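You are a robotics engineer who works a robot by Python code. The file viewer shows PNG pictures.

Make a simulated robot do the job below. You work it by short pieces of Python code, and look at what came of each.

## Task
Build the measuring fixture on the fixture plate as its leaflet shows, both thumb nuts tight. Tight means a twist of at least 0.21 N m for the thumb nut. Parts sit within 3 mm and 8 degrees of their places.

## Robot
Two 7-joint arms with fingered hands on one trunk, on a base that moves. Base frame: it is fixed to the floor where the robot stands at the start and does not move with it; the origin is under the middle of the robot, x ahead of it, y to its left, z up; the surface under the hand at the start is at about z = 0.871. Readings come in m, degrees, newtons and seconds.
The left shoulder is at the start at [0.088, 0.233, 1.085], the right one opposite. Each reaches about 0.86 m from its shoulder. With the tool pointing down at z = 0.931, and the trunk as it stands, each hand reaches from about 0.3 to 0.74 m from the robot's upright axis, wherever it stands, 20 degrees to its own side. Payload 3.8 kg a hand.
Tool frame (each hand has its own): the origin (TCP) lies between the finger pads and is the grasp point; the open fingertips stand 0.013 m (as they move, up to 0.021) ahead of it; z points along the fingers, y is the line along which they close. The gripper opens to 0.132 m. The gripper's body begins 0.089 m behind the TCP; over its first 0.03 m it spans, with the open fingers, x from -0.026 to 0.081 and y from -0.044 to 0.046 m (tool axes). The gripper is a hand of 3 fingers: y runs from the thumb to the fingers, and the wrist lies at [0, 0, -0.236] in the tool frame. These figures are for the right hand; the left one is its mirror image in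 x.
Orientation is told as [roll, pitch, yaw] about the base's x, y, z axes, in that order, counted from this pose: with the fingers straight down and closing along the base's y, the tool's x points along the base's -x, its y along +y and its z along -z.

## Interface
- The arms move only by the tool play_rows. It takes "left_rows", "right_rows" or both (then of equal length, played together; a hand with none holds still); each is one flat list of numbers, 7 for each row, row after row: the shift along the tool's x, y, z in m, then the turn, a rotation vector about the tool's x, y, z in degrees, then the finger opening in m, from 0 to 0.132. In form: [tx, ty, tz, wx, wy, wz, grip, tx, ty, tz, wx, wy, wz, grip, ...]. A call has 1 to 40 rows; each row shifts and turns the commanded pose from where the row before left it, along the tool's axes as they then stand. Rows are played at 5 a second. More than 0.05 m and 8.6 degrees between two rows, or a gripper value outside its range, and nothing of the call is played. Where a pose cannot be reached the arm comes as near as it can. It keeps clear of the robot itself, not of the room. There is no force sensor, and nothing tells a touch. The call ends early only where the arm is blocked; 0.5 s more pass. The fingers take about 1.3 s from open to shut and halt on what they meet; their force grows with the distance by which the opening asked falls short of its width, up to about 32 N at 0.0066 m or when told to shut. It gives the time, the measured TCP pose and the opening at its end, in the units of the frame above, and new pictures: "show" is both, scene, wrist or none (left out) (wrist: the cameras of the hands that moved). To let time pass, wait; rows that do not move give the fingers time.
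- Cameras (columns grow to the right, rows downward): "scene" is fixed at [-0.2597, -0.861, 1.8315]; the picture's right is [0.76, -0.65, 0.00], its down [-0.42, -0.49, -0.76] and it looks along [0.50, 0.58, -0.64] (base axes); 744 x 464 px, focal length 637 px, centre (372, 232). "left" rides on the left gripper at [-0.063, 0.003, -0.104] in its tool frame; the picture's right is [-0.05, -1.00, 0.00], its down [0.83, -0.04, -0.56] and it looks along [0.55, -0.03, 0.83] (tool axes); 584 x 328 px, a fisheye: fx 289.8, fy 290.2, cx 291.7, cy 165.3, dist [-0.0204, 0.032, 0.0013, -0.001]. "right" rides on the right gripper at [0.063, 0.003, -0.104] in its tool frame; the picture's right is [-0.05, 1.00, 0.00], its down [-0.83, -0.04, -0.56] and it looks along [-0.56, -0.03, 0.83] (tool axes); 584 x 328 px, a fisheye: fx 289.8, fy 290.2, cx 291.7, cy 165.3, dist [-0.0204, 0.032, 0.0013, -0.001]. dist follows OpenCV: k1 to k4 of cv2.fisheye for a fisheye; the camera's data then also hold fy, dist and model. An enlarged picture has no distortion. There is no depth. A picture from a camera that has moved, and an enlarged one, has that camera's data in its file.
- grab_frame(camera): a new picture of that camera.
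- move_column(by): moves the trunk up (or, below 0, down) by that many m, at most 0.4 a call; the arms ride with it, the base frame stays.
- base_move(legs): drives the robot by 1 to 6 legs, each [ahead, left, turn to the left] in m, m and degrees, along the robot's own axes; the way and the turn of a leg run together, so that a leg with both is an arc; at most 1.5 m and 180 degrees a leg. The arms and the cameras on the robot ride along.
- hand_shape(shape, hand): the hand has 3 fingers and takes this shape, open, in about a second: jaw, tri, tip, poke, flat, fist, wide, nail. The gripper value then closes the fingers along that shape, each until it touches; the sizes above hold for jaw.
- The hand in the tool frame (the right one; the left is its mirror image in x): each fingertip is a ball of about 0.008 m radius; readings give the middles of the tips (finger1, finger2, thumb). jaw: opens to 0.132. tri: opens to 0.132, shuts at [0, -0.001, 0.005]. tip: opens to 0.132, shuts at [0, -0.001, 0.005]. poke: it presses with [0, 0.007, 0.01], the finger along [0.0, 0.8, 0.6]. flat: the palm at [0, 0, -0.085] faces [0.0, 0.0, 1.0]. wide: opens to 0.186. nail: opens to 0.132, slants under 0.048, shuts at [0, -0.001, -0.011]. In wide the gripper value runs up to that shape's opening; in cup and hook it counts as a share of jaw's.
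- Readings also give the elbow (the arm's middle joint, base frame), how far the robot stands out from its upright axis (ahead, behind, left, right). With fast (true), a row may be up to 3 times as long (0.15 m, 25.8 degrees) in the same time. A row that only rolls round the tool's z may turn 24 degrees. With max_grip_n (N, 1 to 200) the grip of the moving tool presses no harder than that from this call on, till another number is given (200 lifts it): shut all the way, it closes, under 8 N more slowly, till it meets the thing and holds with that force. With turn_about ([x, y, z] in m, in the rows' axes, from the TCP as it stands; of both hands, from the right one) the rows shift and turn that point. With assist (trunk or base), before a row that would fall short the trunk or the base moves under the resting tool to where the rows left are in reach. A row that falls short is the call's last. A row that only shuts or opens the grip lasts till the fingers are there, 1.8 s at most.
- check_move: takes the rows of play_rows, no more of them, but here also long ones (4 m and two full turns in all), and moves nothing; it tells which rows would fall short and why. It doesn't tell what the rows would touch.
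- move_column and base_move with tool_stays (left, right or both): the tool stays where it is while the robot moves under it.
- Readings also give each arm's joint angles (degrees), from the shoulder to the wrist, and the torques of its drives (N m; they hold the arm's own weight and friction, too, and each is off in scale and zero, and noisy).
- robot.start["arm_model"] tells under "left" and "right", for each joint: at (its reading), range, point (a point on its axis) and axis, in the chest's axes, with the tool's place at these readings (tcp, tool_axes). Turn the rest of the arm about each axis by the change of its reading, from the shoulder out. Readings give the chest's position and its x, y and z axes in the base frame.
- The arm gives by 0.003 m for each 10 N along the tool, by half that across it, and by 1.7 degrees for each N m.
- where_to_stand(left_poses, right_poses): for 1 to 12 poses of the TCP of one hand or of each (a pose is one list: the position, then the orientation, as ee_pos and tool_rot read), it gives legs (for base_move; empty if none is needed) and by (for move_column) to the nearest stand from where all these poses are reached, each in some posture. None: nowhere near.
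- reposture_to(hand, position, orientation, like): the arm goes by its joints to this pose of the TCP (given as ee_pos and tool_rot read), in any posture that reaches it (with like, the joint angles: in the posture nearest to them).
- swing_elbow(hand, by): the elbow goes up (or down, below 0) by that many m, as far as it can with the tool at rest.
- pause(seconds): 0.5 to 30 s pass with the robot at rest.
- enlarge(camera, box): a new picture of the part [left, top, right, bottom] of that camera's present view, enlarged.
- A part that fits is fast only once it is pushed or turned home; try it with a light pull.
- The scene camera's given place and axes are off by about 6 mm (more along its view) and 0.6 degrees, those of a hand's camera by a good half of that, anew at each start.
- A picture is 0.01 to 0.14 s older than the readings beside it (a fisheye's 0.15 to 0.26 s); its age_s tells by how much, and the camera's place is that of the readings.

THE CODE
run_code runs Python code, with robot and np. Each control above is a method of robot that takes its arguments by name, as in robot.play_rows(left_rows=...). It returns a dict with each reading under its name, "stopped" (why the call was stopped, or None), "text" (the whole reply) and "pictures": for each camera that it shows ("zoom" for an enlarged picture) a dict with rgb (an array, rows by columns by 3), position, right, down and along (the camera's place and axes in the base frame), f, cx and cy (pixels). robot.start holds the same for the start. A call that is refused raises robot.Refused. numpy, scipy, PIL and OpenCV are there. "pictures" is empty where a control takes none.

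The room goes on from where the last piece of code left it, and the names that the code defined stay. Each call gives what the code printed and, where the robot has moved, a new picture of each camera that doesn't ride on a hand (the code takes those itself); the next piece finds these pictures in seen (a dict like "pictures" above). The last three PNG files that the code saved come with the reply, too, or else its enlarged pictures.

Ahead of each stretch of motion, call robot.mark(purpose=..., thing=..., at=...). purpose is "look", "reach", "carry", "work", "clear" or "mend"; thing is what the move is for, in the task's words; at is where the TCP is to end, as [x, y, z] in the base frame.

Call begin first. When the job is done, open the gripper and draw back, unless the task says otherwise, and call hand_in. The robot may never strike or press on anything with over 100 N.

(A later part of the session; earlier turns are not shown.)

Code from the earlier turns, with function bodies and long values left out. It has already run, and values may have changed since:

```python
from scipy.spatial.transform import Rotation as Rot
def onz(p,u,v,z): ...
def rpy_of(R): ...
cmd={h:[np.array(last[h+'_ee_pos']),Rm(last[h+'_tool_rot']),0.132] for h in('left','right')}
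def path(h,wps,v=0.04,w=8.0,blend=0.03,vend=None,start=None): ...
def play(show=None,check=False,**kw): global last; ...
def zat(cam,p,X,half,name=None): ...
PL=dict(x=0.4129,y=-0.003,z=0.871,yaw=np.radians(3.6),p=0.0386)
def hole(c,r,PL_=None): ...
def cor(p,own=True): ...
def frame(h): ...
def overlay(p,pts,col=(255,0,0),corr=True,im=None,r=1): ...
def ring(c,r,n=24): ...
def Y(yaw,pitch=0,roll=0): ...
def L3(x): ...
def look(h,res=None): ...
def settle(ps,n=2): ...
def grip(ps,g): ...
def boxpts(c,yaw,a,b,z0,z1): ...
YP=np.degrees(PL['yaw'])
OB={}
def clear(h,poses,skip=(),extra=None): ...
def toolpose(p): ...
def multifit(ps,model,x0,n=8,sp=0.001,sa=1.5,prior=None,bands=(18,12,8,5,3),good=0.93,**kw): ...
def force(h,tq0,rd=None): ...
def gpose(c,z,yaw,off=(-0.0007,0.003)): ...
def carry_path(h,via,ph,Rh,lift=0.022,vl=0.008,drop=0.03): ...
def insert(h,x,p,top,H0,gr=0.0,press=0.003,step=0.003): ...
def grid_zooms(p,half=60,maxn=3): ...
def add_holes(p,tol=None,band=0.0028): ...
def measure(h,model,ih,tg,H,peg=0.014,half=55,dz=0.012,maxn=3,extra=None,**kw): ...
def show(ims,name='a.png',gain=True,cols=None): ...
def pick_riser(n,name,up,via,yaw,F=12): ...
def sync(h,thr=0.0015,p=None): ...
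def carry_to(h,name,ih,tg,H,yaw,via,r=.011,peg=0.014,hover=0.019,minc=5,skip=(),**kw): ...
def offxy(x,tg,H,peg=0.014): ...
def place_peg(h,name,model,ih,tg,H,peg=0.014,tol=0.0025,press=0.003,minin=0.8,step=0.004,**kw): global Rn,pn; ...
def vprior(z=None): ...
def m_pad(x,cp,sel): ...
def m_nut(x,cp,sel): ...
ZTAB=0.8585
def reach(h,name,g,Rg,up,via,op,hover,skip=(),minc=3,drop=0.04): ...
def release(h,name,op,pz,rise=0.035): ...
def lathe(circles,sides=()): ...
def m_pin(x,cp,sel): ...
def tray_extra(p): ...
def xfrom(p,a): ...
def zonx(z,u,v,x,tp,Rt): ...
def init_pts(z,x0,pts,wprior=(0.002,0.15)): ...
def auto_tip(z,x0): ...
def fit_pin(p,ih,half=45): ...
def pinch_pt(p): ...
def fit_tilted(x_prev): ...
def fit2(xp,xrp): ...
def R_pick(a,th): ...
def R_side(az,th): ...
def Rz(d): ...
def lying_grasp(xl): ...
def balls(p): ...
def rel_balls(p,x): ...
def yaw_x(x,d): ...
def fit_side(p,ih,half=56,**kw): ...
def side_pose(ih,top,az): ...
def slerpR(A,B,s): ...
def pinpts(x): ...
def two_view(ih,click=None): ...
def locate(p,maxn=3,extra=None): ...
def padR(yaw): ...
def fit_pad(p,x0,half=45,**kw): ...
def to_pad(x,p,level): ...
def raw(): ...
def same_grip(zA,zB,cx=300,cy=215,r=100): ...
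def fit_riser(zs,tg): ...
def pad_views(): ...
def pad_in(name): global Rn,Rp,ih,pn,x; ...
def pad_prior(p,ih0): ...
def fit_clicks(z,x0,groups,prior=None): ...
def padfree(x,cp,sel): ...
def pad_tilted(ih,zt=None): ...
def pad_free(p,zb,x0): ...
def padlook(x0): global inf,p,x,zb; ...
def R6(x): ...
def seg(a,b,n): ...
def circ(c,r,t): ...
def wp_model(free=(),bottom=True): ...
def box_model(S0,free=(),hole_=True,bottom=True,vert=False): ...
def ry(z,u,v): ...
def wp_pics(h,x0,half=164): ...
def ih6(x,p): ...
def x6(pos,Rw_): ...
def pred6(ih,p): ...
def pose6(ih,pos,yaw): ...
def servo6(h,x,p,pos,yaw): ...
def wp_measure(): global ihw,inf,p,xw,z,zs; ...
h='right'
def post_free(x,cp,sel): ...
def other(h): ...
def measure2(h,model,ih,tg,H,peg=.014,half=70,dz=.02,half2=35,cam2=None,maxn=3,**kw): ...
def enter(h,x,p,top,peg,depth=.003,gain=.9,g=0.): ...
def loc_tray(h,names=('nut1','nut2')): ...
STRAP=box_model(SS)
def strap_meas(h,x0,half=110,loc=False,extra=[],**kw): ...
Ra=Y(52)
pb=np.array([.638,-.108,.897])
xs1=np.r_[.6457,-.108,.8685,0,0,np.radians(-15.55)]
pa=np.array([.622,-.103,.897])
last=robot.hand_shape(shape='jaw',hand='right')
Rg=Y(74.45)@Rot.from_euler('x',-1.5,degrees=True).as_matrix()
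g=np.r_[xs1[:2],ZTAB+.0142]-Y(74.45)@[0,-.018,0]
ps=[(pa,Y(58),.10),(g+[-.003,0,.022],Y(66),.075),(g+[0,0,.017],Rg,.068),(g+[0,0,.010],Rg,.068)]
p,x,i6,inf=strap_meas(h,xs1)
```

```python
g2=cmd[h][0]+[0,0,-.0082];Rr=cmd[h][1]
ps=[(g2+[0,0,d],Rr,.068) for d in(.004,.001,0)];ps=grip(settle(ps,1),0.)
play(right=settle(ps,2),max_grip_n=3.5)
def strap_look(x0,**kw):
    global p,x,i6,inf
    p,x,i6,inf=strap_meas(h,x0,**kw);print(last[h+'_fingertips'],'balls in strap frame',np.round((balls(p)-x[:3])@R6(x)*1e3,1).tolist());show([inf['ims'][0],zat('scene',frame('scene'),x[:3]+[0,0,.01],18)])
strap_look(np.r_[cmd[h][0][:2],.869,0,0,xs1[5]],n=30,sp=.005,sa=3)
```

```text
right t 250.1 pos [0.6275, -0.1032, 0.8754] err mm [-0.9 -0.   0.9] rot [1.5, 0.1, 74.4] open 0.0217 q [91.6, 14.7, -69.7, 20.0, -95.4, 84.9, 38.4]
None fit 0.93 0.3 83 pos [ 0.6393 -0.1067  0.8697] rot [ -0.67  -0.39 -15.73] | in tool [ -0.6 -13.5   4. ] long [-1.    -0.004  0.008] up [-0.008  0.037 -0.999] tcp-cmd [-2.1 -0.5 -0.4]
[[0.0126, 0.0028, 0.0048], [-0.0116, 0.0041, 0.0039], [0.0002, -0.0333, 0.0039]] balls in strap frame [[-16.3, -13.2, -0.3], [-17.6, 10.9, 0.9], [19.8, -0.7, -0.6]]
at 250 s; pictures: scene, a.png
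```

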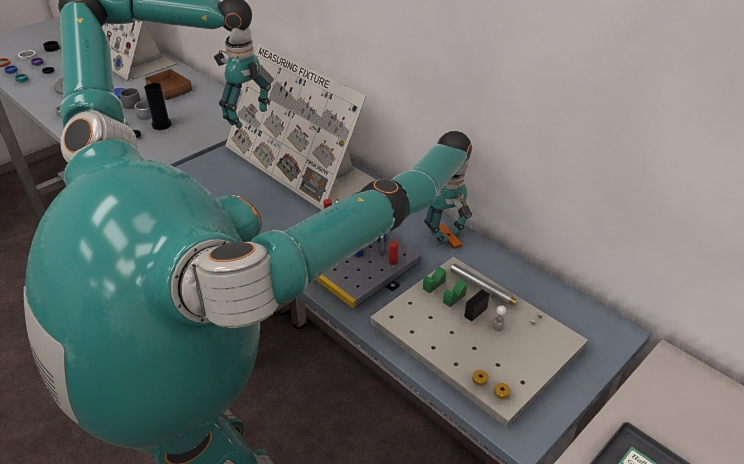

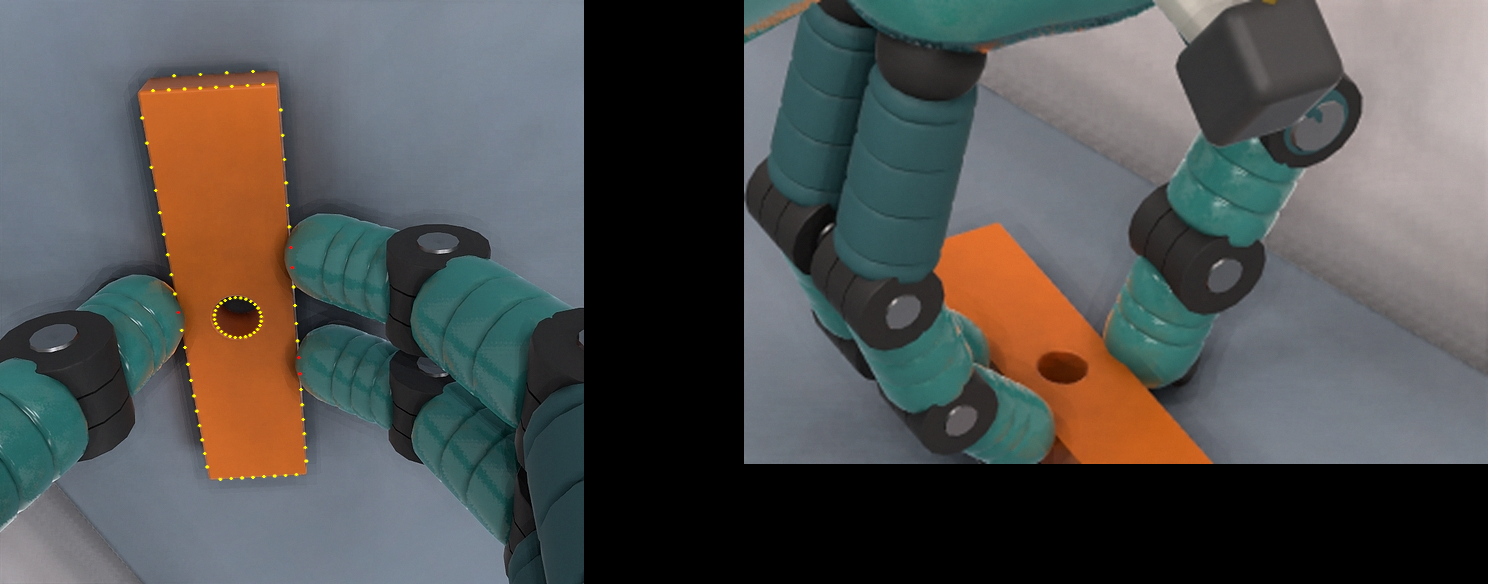

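```python
c=cmd[h][0].copy();play(right=settle([(c-[0,0,.001],Rr,0.),(c-[0,0,.0022],Rr,0.)],2))
strap_look(x,n=6,prior=lambda y:np.r_[y[3]/2e-3,y[4]/2e-3])
```

```text
right t 251.0 pos [0.6272, -0.1023, 0.874] err mm [-1.2  0.9  1.7] rot [1.3, 0.2, 74.3] open 0.0214 q [91.7, 13.0, -68.3, 16.5, -96.6, 84.6, 36.7]
None fit 0.9 0.4 81 pos [ 0.6406 -0.1074  0.8682] rot [ -0.09  -0.   -15.45] | in tool [ -0.7 -13.6   4.4] long [-1.     0.004 -0.002] up [ 0.002  0.022 -1.   ] tcp-cmd [-0.9 -1.2  0.6]
[[0.0126, 0.0028, 0.0048], [-0.0116, 0.0041, 0.0039], [0.0, -0.032, 0.0039]] balls in strap frame [[-16.4, -13.2, -0.0], [-17.6, 11.0, 0.8], [18.4, -0.7, 0.1]]
at 251 s; pictures: scene, a.png
```

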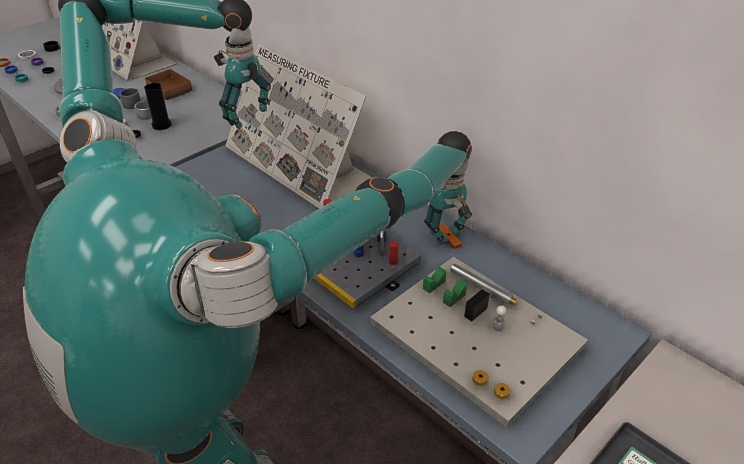

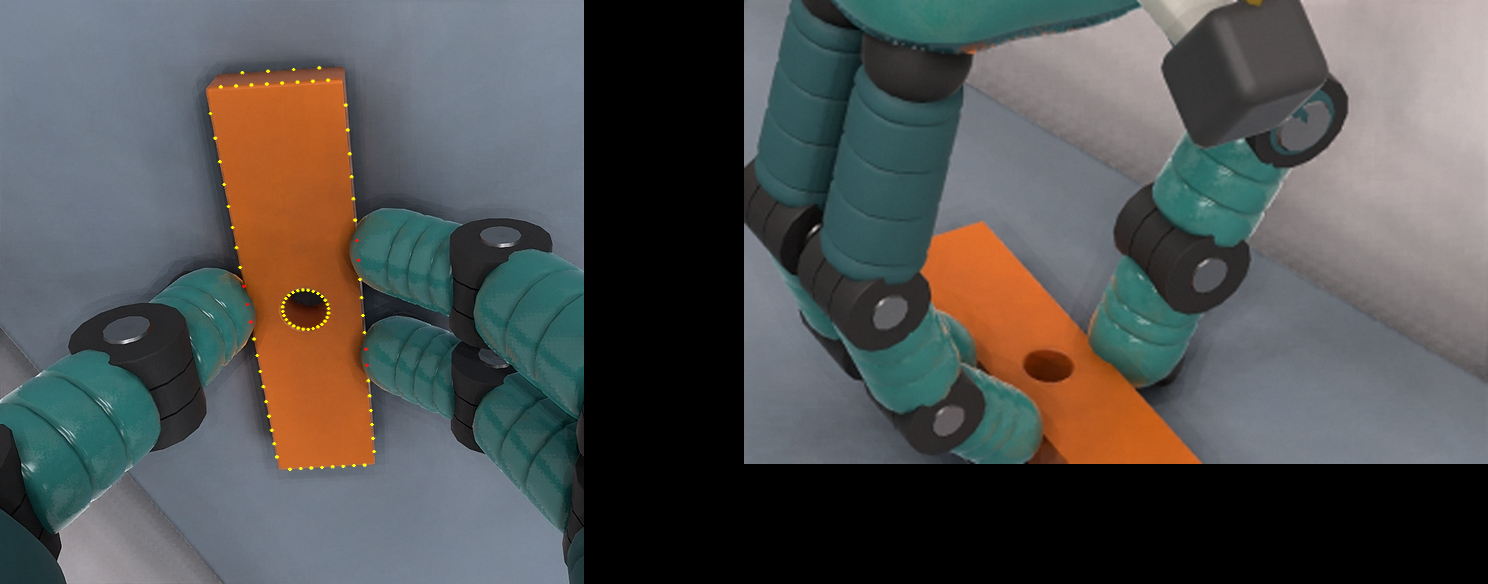

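```python
robot.mark(purpose='carry',thing='orange strap',at=L3(hole(2,3)+[0,0,.066]))
c=cmd[h][0].copy();play(right=settle([(c+[0,0,d],Rr,0.) for d in(.002,.004,.0065)],2))
strap_look(x+[0,0,.003,0,0,0],n=12,sa=3)
```

```text
right t 252.5 pos [0.6264, -0.1024, 0.8793] err mm [-2.   0.8  0.5] rot [1.4, 0.2, 74.3] open 0.0169 q [91.8, 14.4, -68.5, 19.1, -96.4, 85.3, 37.9]
None fit 0.9 0.31 79 pos [ 0.6416 -0.1064  0.8701] rot [ -0.76  -0.49 -15.06] | in tool [ -1.1 -13.7   8.4] long [-1.     0.009  0.008] up [-0.007  0.038 -0.999] tcp-cmd [-0.1 -0.7  0.1]
[[0.0111, 0.0004, 0.0046], [-0.0118, 0.0022, 0.0049], [0.0, -0.0309, 0.0033]] balls in strap frame [[-14.0, -12.1, 4.3], [-15.6, 10.8, 4.2], [17.4, -1.3, 4.5]]
at 252 s; pictures: scene, a.png
```

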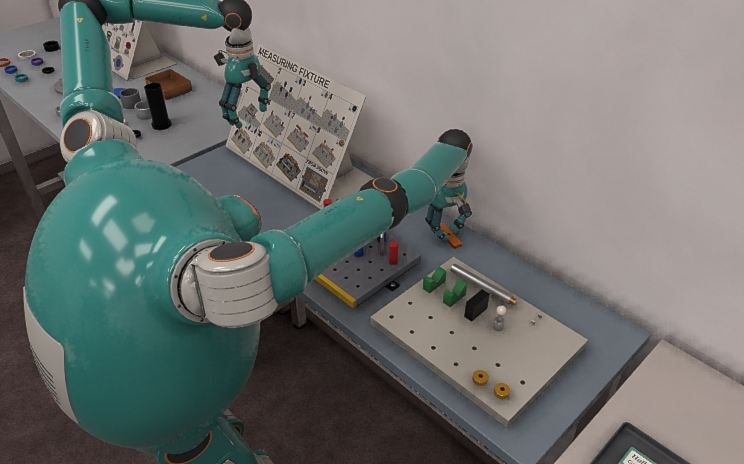

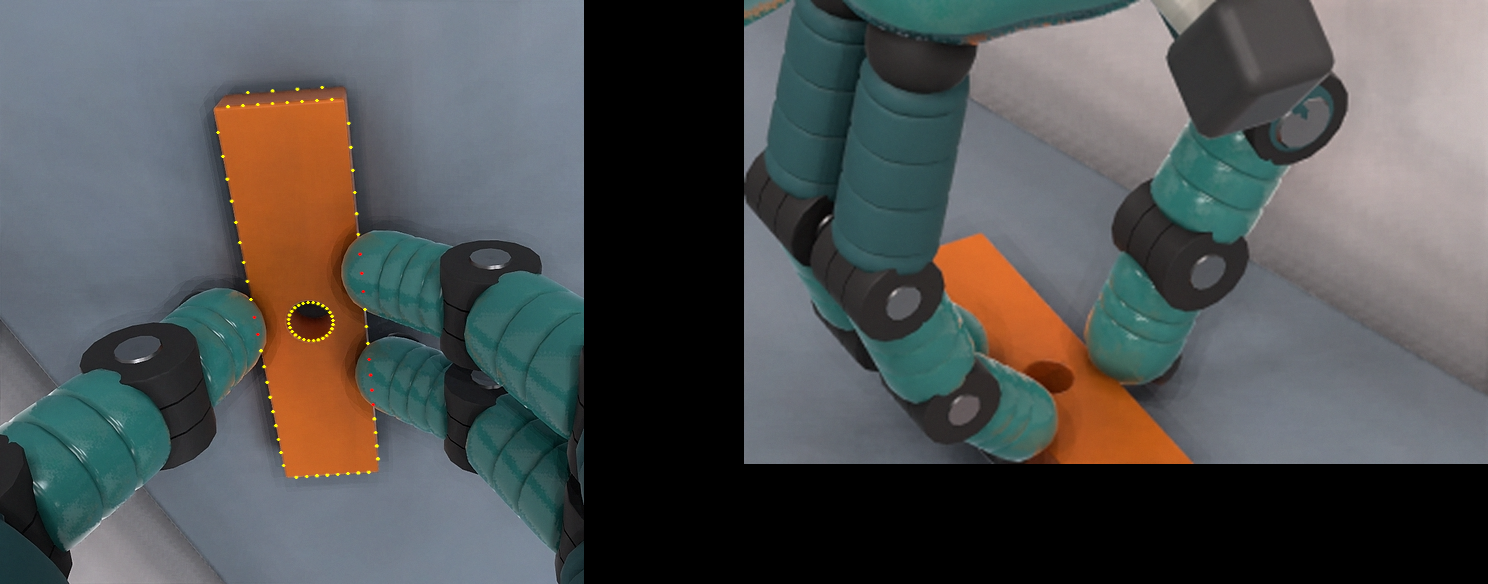

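```python
robot.mark(purpose='mend',thing='orange strap',at=L3([.622,-.102,.873]))
c=cmd[h][0].copy();u=Y(74.45)@np.array([0,1.,0])
ps=[(c+[0,0,-.0035],Rr,0.)]+[(c+[0,0,-.0045]+u*d,Rr,0.) for d in(.004,.011,.018,.022)]
play(right=settle(ps,2))
strap_look(np.r_[x[:2]+u[:2]*.022,.869,0,0,x[5]],n=20,sp=.003,sa=3,prior=lambda y:np.r_[y[3]/2e-3,y[4]/2e-3])
```

```text
right t 254.0 pos [0.6069, -0.0962, 0.878] err mm [-0.3  1.1  3.7] rot [0.8, 0.2, 74.4] open 0.0189 q [88.3, 23.0, -69.0, 40.7, -97.2, 86.0, 50.3]
None fit 0.87 0.42 77 pos [ 0.6225 -0.0997  0.8688] rot [ -0.    -0.01 -14.71] | in tool [ -1.3 -15.2   8.1] long [-1.     0.017 -0.001] up [ 0.001  0.018 -1.   ] tcp-cmd [0.5 0.4 2.8]
[[0.012, -0.0004, 0.004], [-0.0115, 0.0012, 0.0037], [0.0, -0.0327, 0.0039]] balls in strap frame [[-14.9, -13.0, 4.4], [-16.1, 10.5, 4.7], [17.6, -1.6, 3.9]]
at 254 s; pictures: scene, a.png
```

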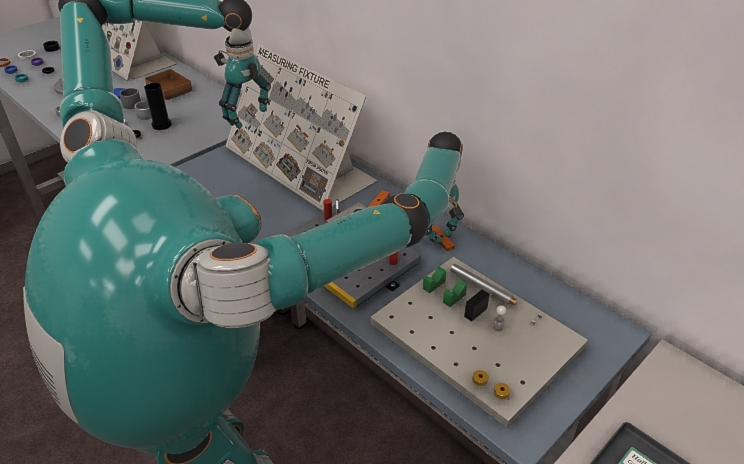

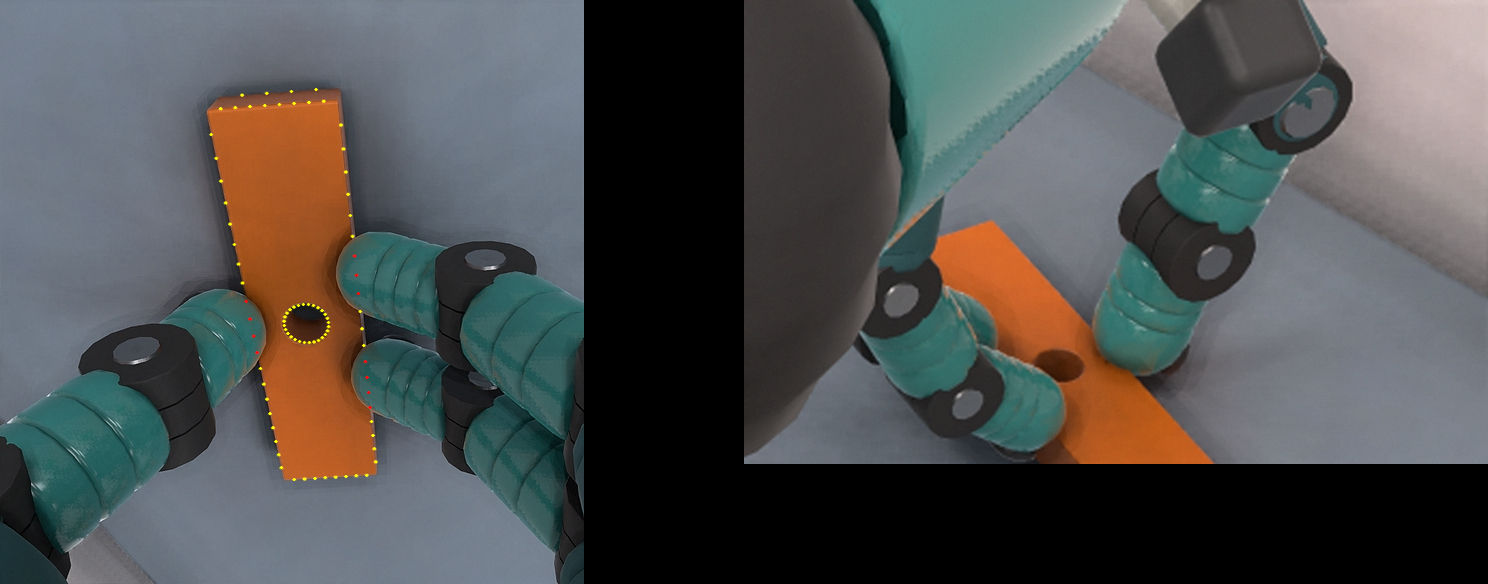

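```python
xs1=x.copy();Rg=Y(90+np.degrees(x[5]))@Rot.from_euler('x',-1.5,degrees=True).as_matrix()
c=cmd[h][0]+[0,0,.0045];t,R=toolpose(p)
gq=np.r_[xs1[:2],0]-Rg@[0,.0012,0];gq[2]=c[2]
ps=[(c,Rr,0.),(c,Rr,.052),((c+gq)/2,Rg,.048),(gq,Rg,.038),(gq-[0,0,.002],Rg,.038)]
robot.mark(purpose='reach',thing='orange strap',at=L3(gq-[0,0,.005]));play(right=settle(ps,3),max_grip_n=20)
strap_look(xs1,n=10,sp=.002,sa=2,prior=lambda y:np.r_[y[3]/2e-3,y[4]/2e-3]);print(last['stands out'])
```

```text
right t 256.7 pos [0.6226, -0.0995, 0.8772] err mm [-1.   0.5  0.4] rot [1.5, 0.2, 75.5] open 0.0369 q [90.6, 17.1, -68.9, 26.2, -96.4, 85.6, 41.0]
None fit 0.99 0.19 88 pos [ 0.6214 -0.0998  0.8663] rot [ -0.04   0.01 -14.39] | in tool [0.1 1.7 8. ] long [-1.     0.003 -0.003] up [ 0.003  0.026 -1.   ] tcp-cmd [-0.5 -0.2 -2.5]
[[0.0119, 0.0263, 0.0048], [-0.012, 0.0267, 0.005], [0.0005, -0.0276, 0.0041]] balls in strap frame [[-24.6, -11.8, 3.9], [-24.9, 12.1, 3.7], [29.3, -0.5, 3.2]]
[0.691, 0.28, 0.571, 0.305]
at 257 s; pictures: scene, a.png
```

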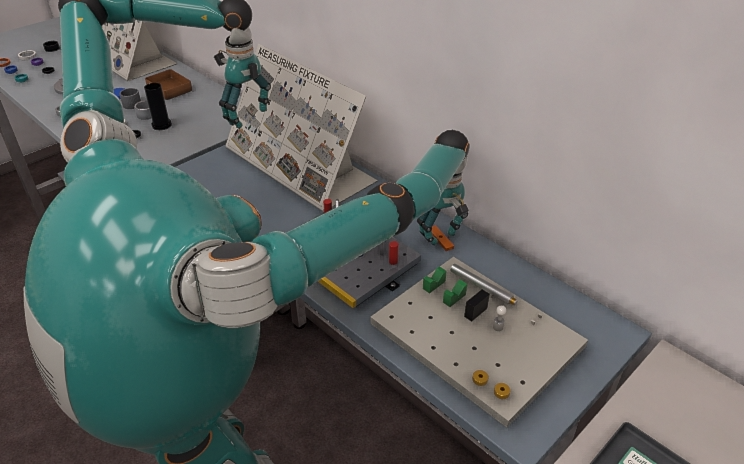

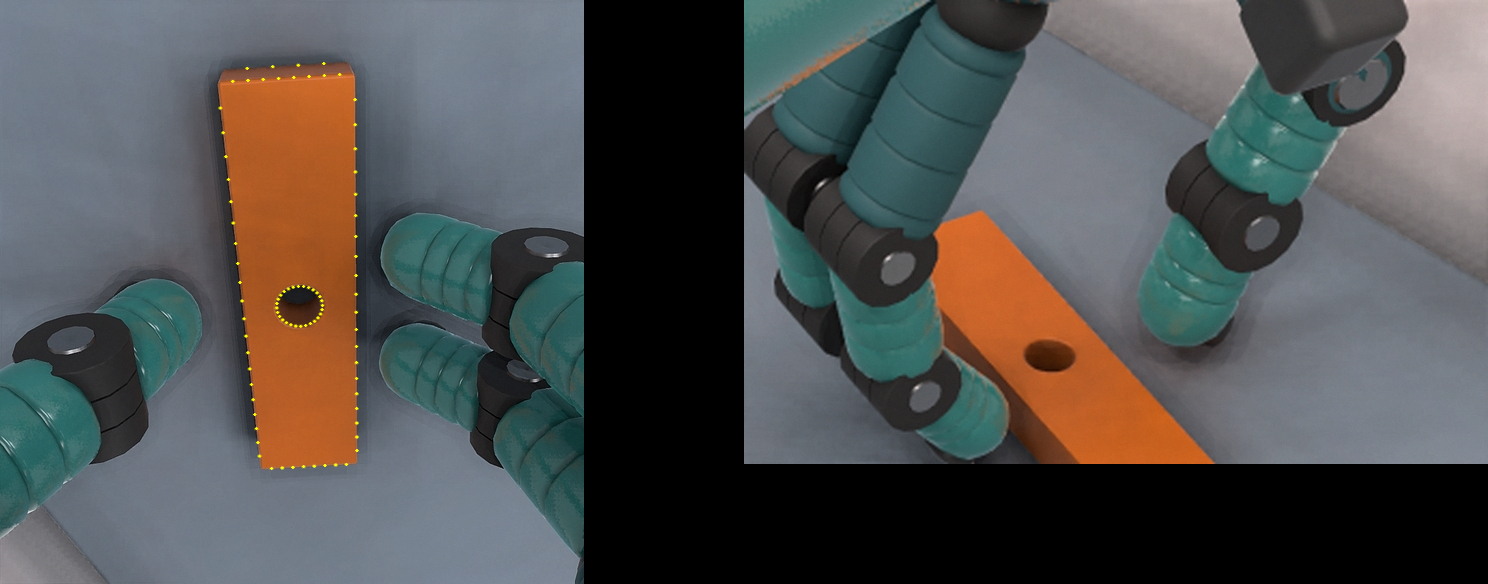

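```python
c=cmd[h][0].copy();Rr=cmd[h][1];play(right=settle([(c-[0,0,.003],Rr,.038),(c-[0,0,.0052],Rr,.038)],2))
strap_look(x,n=5,sp=.001,sa=1,prior=lambda y:np.r_[y[3]/2e-3,y[4]/2e-3])
```

```text
right t 257.6 pos [0.6234, -0.0986, 0.8747] err mm [-0.2  1.4  3.1] rot [1.2, 0.1, 75.5] open 0.0372 q [90.7, 16.0, -69.0, 24.0, -96.6, 84.9, 40.0]
None fit 0.98 0.22 88 pos [ 0.6211 -0.0998  0.8674] rot [ -0.04   0.01 -14.39] | in tool [0.5 3.1 4.9] long [-1.     0.005 -0.001] up [ 0.001  0.022 -1.   ] tcp-cmd [ 0.7 -0.2  0.6]
[[0.0122, 0.0273, 0.0056], [-0.012, 0.0267, 0.005], [-0.001, -0.0269, 0.0049]] balls in strap frame [[-24.3, -11.6, -0.2], [-23.5, 12.6, 0.4], [30.0, 1.3, -0.7]]
at 258 s; pictures: scene, a.png
```

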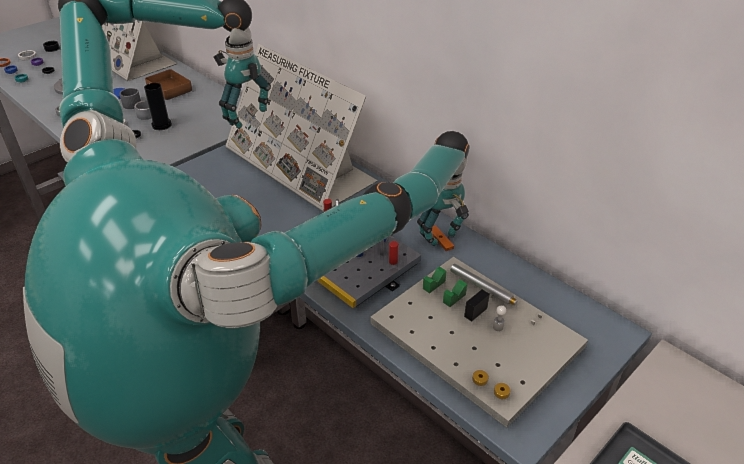

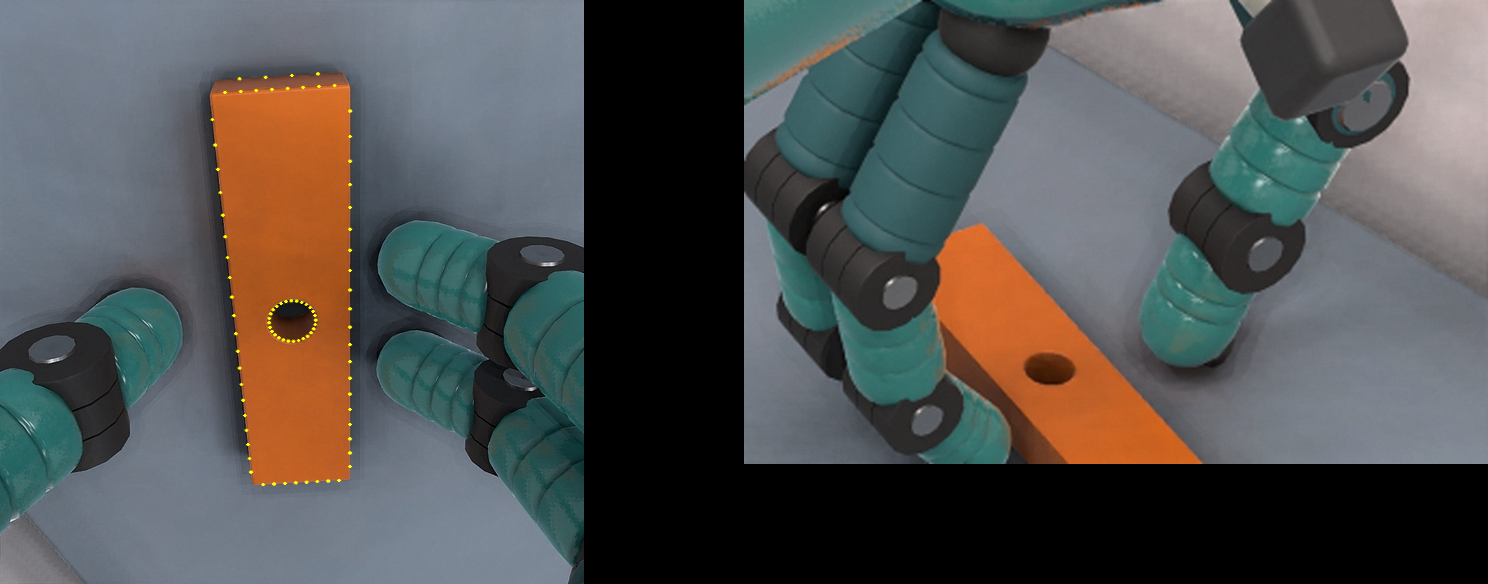

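```python
c=cmd[h][0].copy();play(right=settle([(c,Rr,0.)],3),max_grip_n=20)
strap_look(x,n=8,sp=.0015,sa=2)
```

```text
right t 259.8 pos [0.6255, -0.0994, 0.8749] err mm [1.9 0.6 3.3] rot [1.2, 0.1, 75.5] open 0.0191 q [90.7, 16.0, -69.0, 23.9, -96.6, 84.8, 39.9]
None fit 0.97 0.21 77 pos [ 0.6263 -0.1014  0.8687] rot [ -0.09  -0.12 -13.79] | in tool [ 0.5 -2.   4.1] long [-1.     0.014 -0.001] up [ 0.001  0.022 -1.   ] tcp-cmd [ 0.9 -0.4  1.3]
[[0.0121, 0.0141, 0.0045], [-0.012, 0.0141, 0.0049], [-0.0002, -0.0189, 0.0033]] balls in strap frame [[-16.3, -11.4, -0.0], [-16.0, 12.7, -0.5], [16.9, 0.4, 0.4]]
at 260 s; pictures: scene, a.png
```

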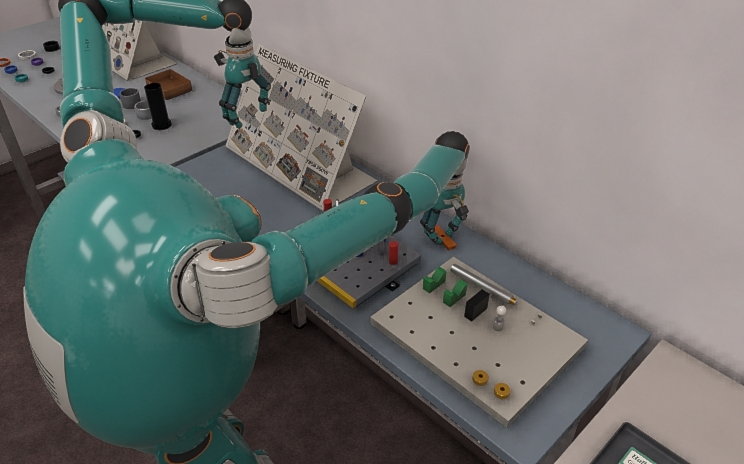

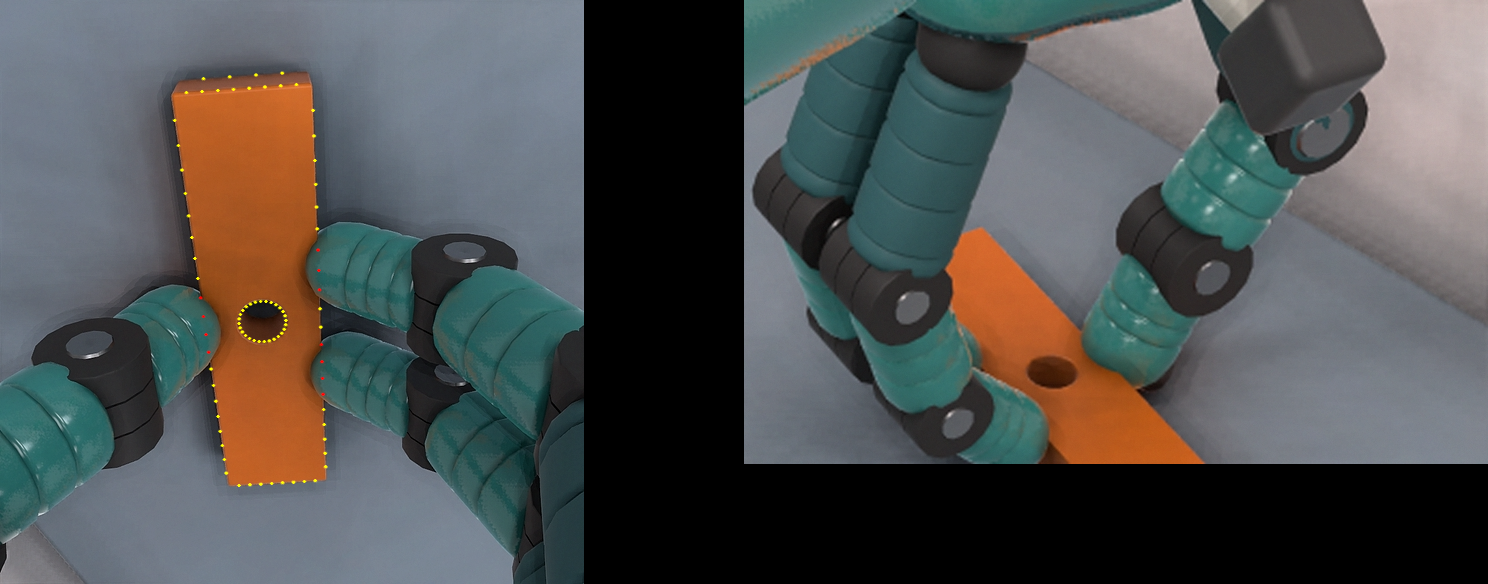

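```python
robot.mark(purpose='carry',thing='orange strap',at=L3(hole(2,3)+[0,0,.066]))
c=cmd[h][0].copy();play(right=settle([(c+[0,0,d],Rr,0.) for d in(.0015,.003,.006,.010)],2))
strap_look(i6,n=12,sp=.0015,sa=3)
```

```text
right t 261.1 pos [0.6227, -0.0992, 0.8832] err mm [-0.9  0.8  1.6] rot [1.5, 0.2, 75.4] open 0.0188 q [91.1, 17.0, -68.8, 25.7, -96.3, 85.9, 40.7]
None fit 0.96 0.18 77 pos [ 0.6268 -0.1009  0.8769] rot [  0.05   0.86 -13.54] | in tool [ 0.5 -1.9  4.3] long [-1.     0.015  0.001] up [-0.001  0.012 -1.   ] tcp-cmd [ 1.5  0.  -0.3]
[[0.0121, 0.0141, 0.0045], [-0.012, 0.0141, 0.0049], [-0.0002, -0.0189, 0.0033]] balls in strap frame [[-16.2, -11.4, 0.0], [-15.8, 12.7, -0.4], [17.0, 0.4, 0.8]]
at 261 s; pictures: scene, a.png
```

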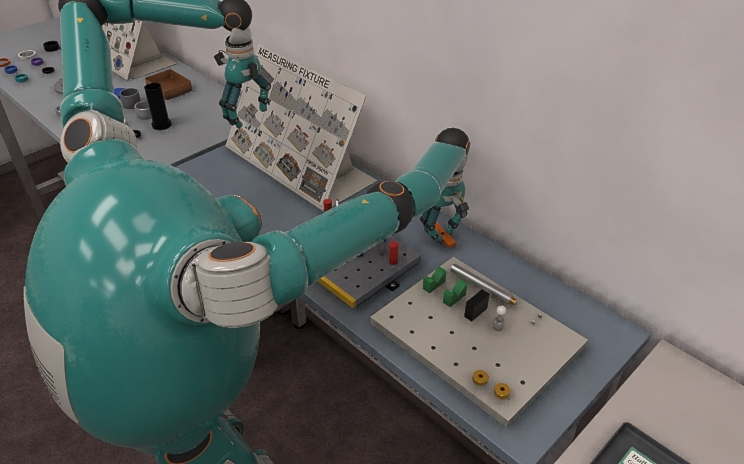

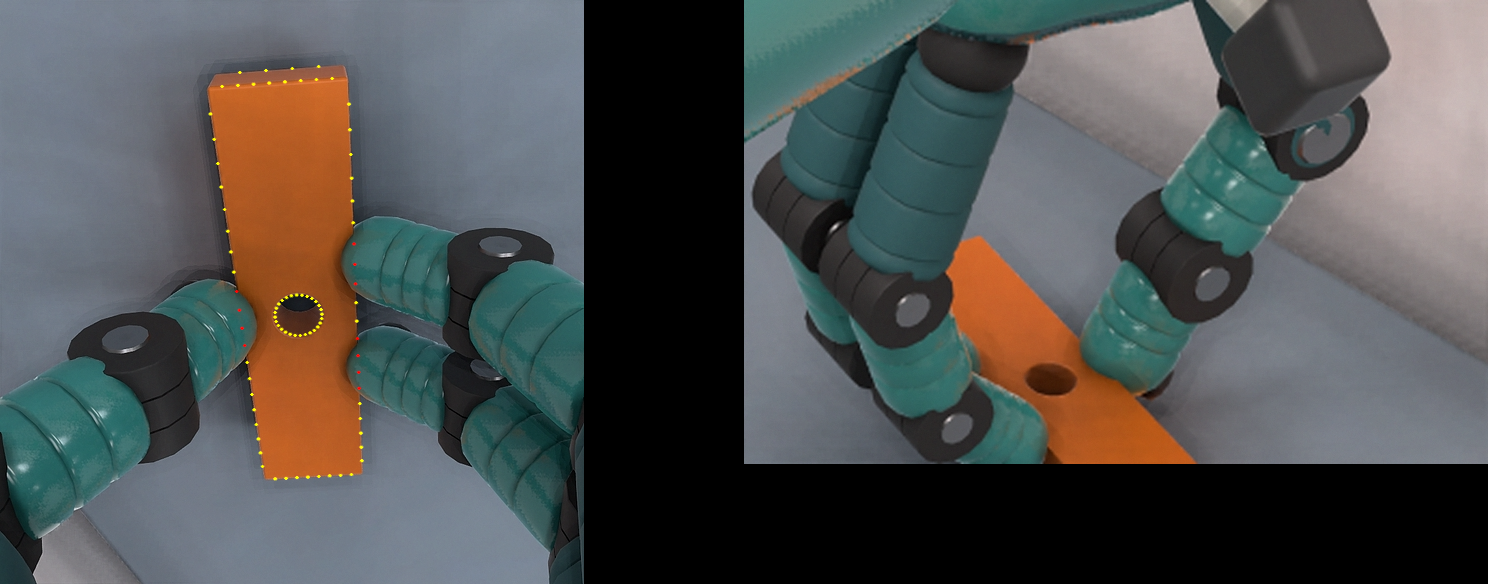

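```python
ZS=PL['z']+.076;ZW=PL['z']+.052+.0003
def strap_pts(i6): W=boxpts([0,0],0,.022,.084,-.01,0)[::3];return (i6[0]+W@i6[1].T,np.zeros(len(W))+.0005)
stud=hole(2,3)+[0,.0001,0];ph,Rh=pose6(i6,np.r_[stud[:2],ZS+.010+.004],YP);print(ph,rpy_of(Rh))
c=cmd[h][0];ps=path(h,[(c+[-.005,0,.05],None,None,.02),(np.array([.57,-.09,.995]),Y(84),None,.028),(ph+[0,0,.018],Rh,None,.028),(ph,Rh,None,.012)],v=.028)
print(len(ps),clear(h,ps,extra=strap_pts(i6),skip=('strap_r',)),play(check=True,right=ps)[:30])
play(right=settle(ps))
def strap_on(x0,stud,cam2='left',**kw):
    global p,x,i6,inf
    p2=frame(cam2);l2=locate(p2,2) if cam2!='scene' else None;z2=zat(cam2,p2,np.r_[stud[:2],ZS],30)
    p,x,i6,inf=strap_meas(h,x0,loc=True,**kw);a=R6(x)[:,2]
    print('hole bottom - stud top',np.round((x[:3]-a*.01-np.r_[stud[:2],ZS])*1e3,2),'top over seat',round((x[2]-ZW-.01)*1e3,1),'yaw err',round((np.degrees(x[5])-YP+90)%180-90,2),l2 and l2[:2])
    show([overlay(inf['z'],ring(np.r_[stud[:2],ZS],.0032,16),col=(0,255,255),im=inf['ims'][0]),overlay(z2,STRAP(x,z2['position'],None)[0],col=(0,255,255))])
strap_on(i6,stud,sa=2)
```

```text
[ 0.4582 -0.0702  0.9811] [ 0.661  -0.0633 92.7173]
12 (6.3, 'stud_r', 11) every row is in reach
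right fi
right t 264.0 pos [0.4576, -0.0695, 0.9824] err mm [-0.6  0.7  1.3] rot [0.7, 0.0, 92.8] open 0.0 q [89.6, 41.9, -64.5, 95.4, -90.2, 96.6, 68.9]
(10, 0.15) fit 0.59 0.88 27 pos [ 0.4592 -0.0659  0.9765] rot [-8.71 10.26 10.28] | in tool [-3.3 -2.   4.4] long [-0.983  0.141  0.117] up [-0.141 -0.174 -0.975] tcp-cmd [-0.8  0.9 -0.2]
hole bottom - stud top [-2.65  3.18  4.01] top over seat 27.4 yaw err 6.69 (25, 0.24)
at 264 s; pictures: scene, a.png
```

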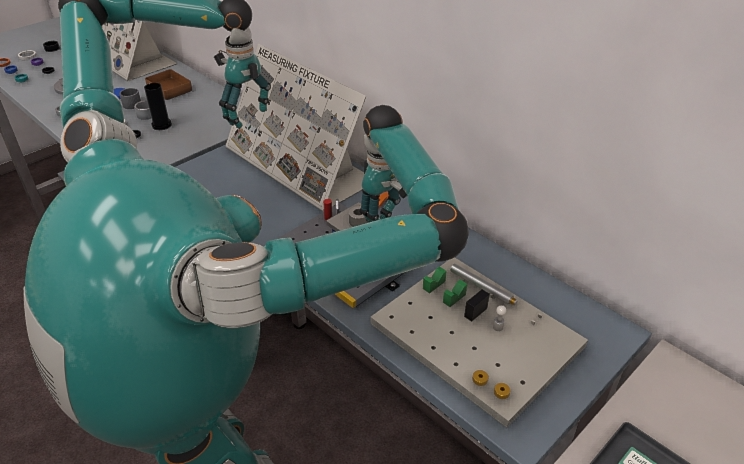

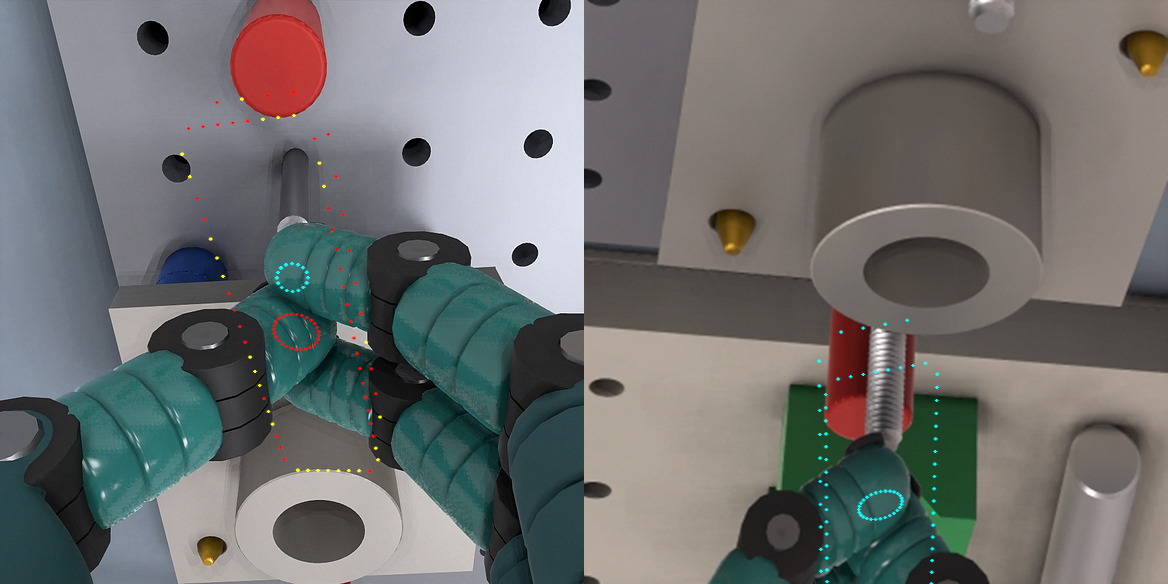

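```python
pr=frame('right');pl=frame('left');zs=zat('scene',frame('scene'),np.array([.58,-.1,.87]),70)
zl=zat('left',pl,np.array([.6,-.1,.87]),60)
show([pr['rgb'],pl['rgb'],zs,zl],cols=2)
```

```text
at 264 s; pictures: a.png
```

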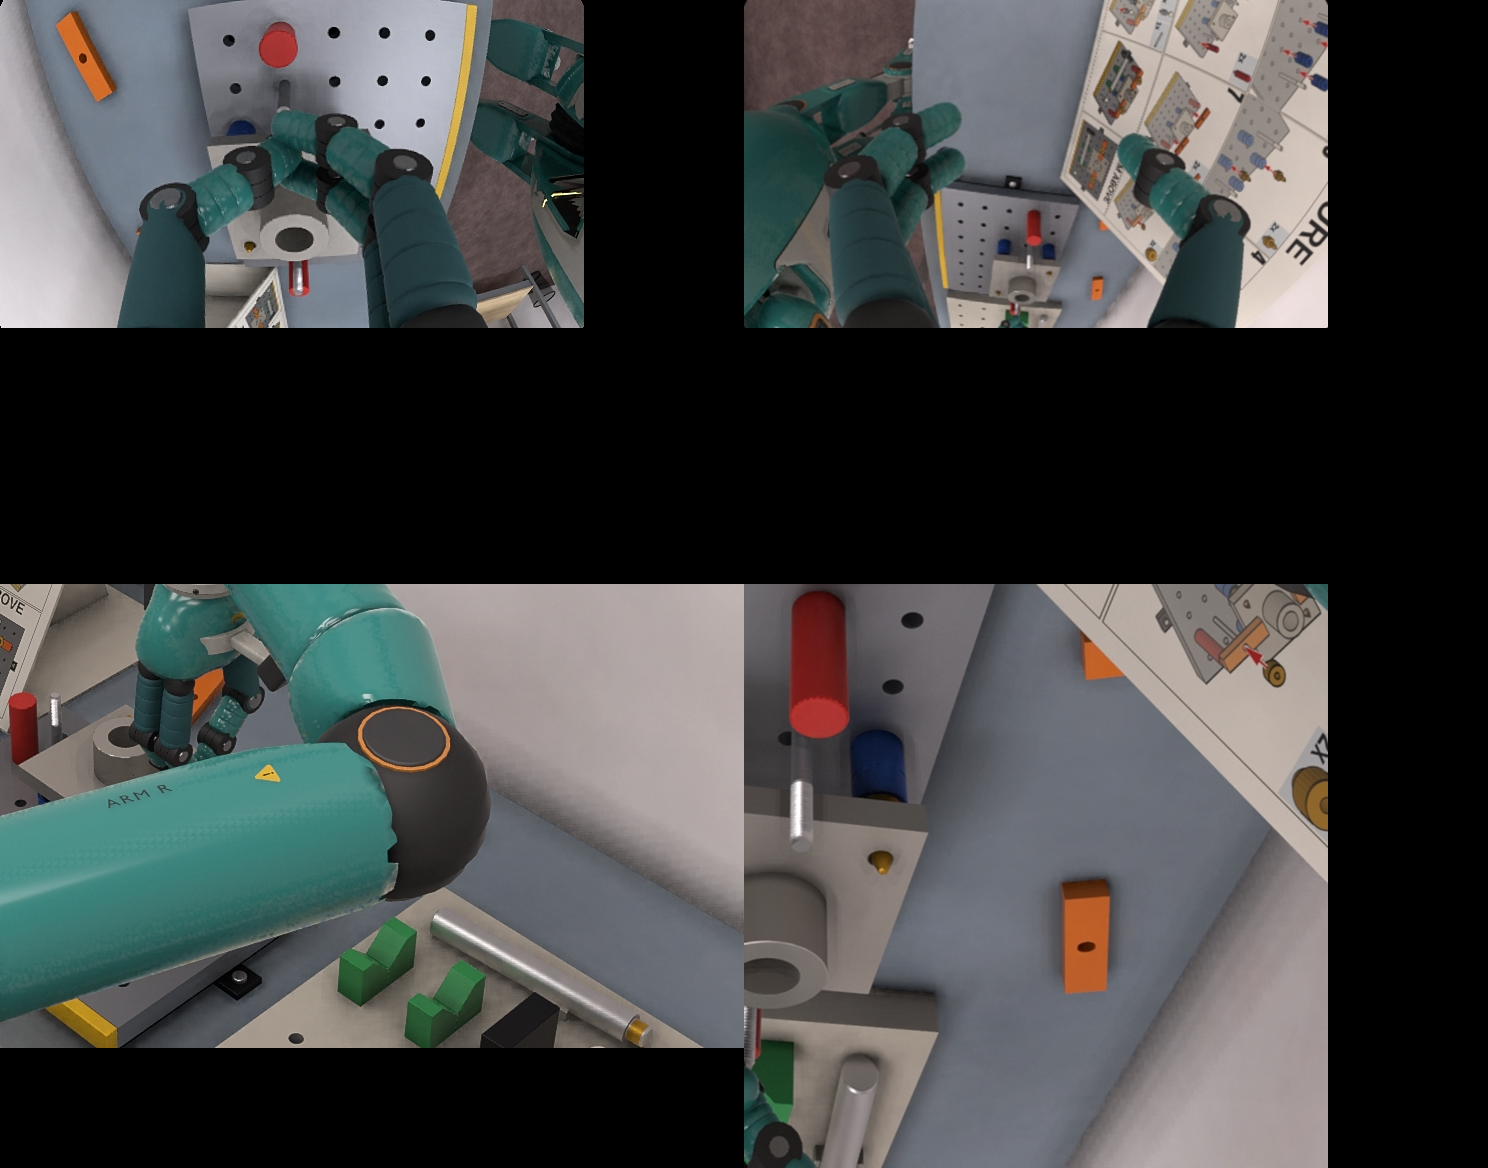

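```python
pr=look('right');locate(pr);locate(pl,2)
X=onz(cor(pr),83,58,.8685);A=onz(cor(pr),64,14,.8685);B=onz(cor(pr),106,96,.8685);print(X,np.degrees(np.arctan2(*(B-A)[1::-1])))
z1=zat('right',pr,X,58);z2=zat('left',pl,X,25)
x,inf=multifit([z1,z2],STRAP,np.r_[X,0,0,np.arctan2(*(B-A)[1::-1])-np.pi/2],n=10,rot3=True,sp=.002,prior=lambda y:np.r_[y[3]/2e-3,y[4]/2e-3]);print(x[:3],np.degrees(x[3:]),inf['inl']);xs1=x.copy()
zt=zat('left',pl,cmd['right'][0]+[0,0,.005],25)
show(inf['ims']+[zat('scene',frame('scene'),cmd['left'][0]+[0,0,.015],24)],cols=2)
```

```text
[ 0.639  -0.1043  0.8685] 109.1628665170001
[ 0.6393 -0.1041  0.8685] [-0.0796 -0.0241 20.0379] 1.0
at 264 s; pictures: a.png
```

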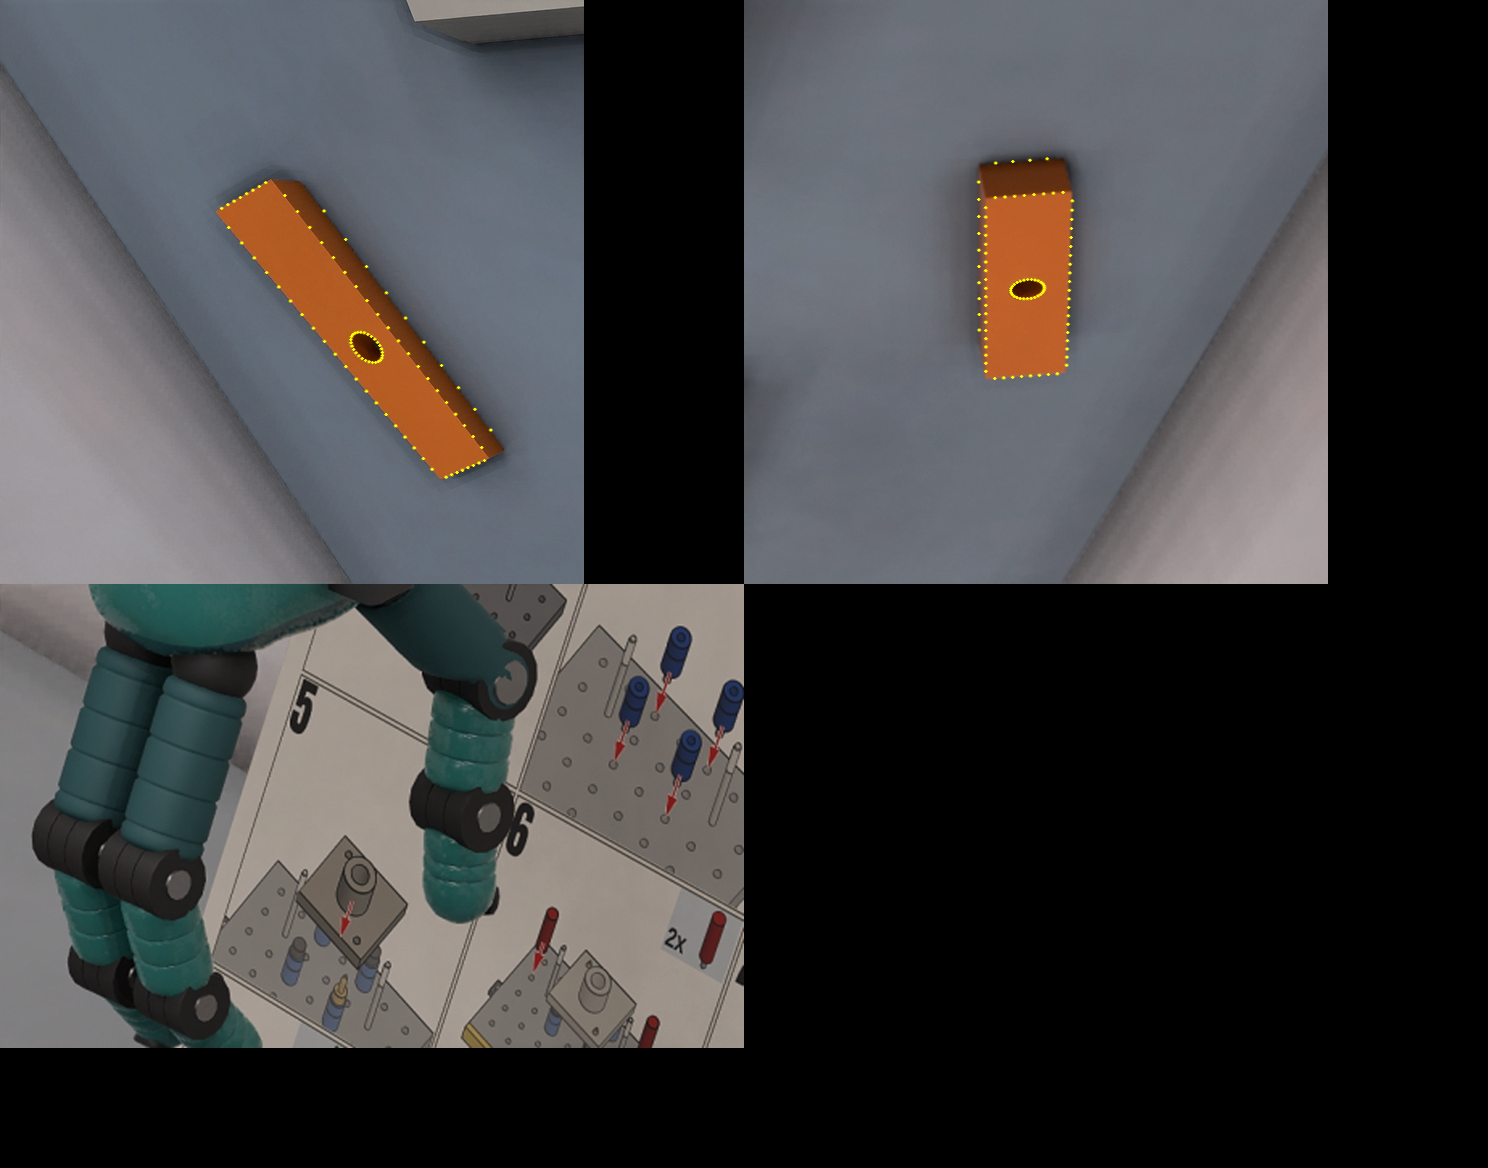

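```python
OB['strap_r']=boxpts(xs1,np.degrees(xs1[5]),.022,.084,ZTAB,ZTAB+.01);sync(h,p=pr)
yg=np.degrees(xs1[5]);g,Rg=gpose(xs1,ZTAB+.013,yg,off=(-.0012,.0015))
c=cmd[h][0];ps=path(h,[(c+[.02,-.005,.018],Y(86),.02),(np.array([.60,-.10,.985]),Y(35),.09),(g+[0,0,.05],Rg,.10),(g+[0,0,.016],Rg,.10,.018)],w=8.4)
print(len(ps),clear(h,ps+[(g,Rg,.1)],skip=('strap_r',)),clear(h,ps+[(g,Rg,.1)]),clear(h,ps+[(g,Rg,.1)],skip=[n for n in OB if n!='wall']),play(check=True,right=ps+[(g,Rg,.1)])[:30])
robot.mark(purpose='mend',thing='orange strap',at=L3(g));play(right=settle(ps,3),max_grip_n=200)
strap_look(xs1,n=10,sp=.0015,sa=2,half=164,prior=lambda y:np.r_[y[3]/2e-3,y[4]/2e-3]);print(last['stands out'])
```

```text
12 (7.4, 'wall', 10) (6.0, 'strap_r', 12) (7.4, 'wall', 10) right hand would fall short: r
right t 267.3 pos [0.6359, -0.1047, 0.8883] err mm [-2.7  1.2  0.8] rot [-0.2, 0.0, 20.3] open 0.0995 q [92.9, 14.1, -69.1, 17.7, -96.3, 84.6, 91.3]
None fit 1.0 0.16 94 pos [ 0.6386 -0.1027  0.8686] rot [ 0.01 -0.01 19.89] | in tool [-4.2  0.4 17.9] long [-0.006  1.    -0.001] up [-0.    -0.001 -1.   ] tcp-cmd [-3.8  1.4 -1. ]
[[0.0124, 0.0581, 0.005], [-0.0115, 0.058, 0.0071], [-0.0007, -0.059, 0.0048]] balls in strap frame [[-17.0, 57.6, 12.8], [6.9, 57.7, 10.7], [-3.2, -59.4, 13.2]]
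[0.682, 0.28, 0.571, 0.308]
at 267 s; pictures: scene, a.png
```

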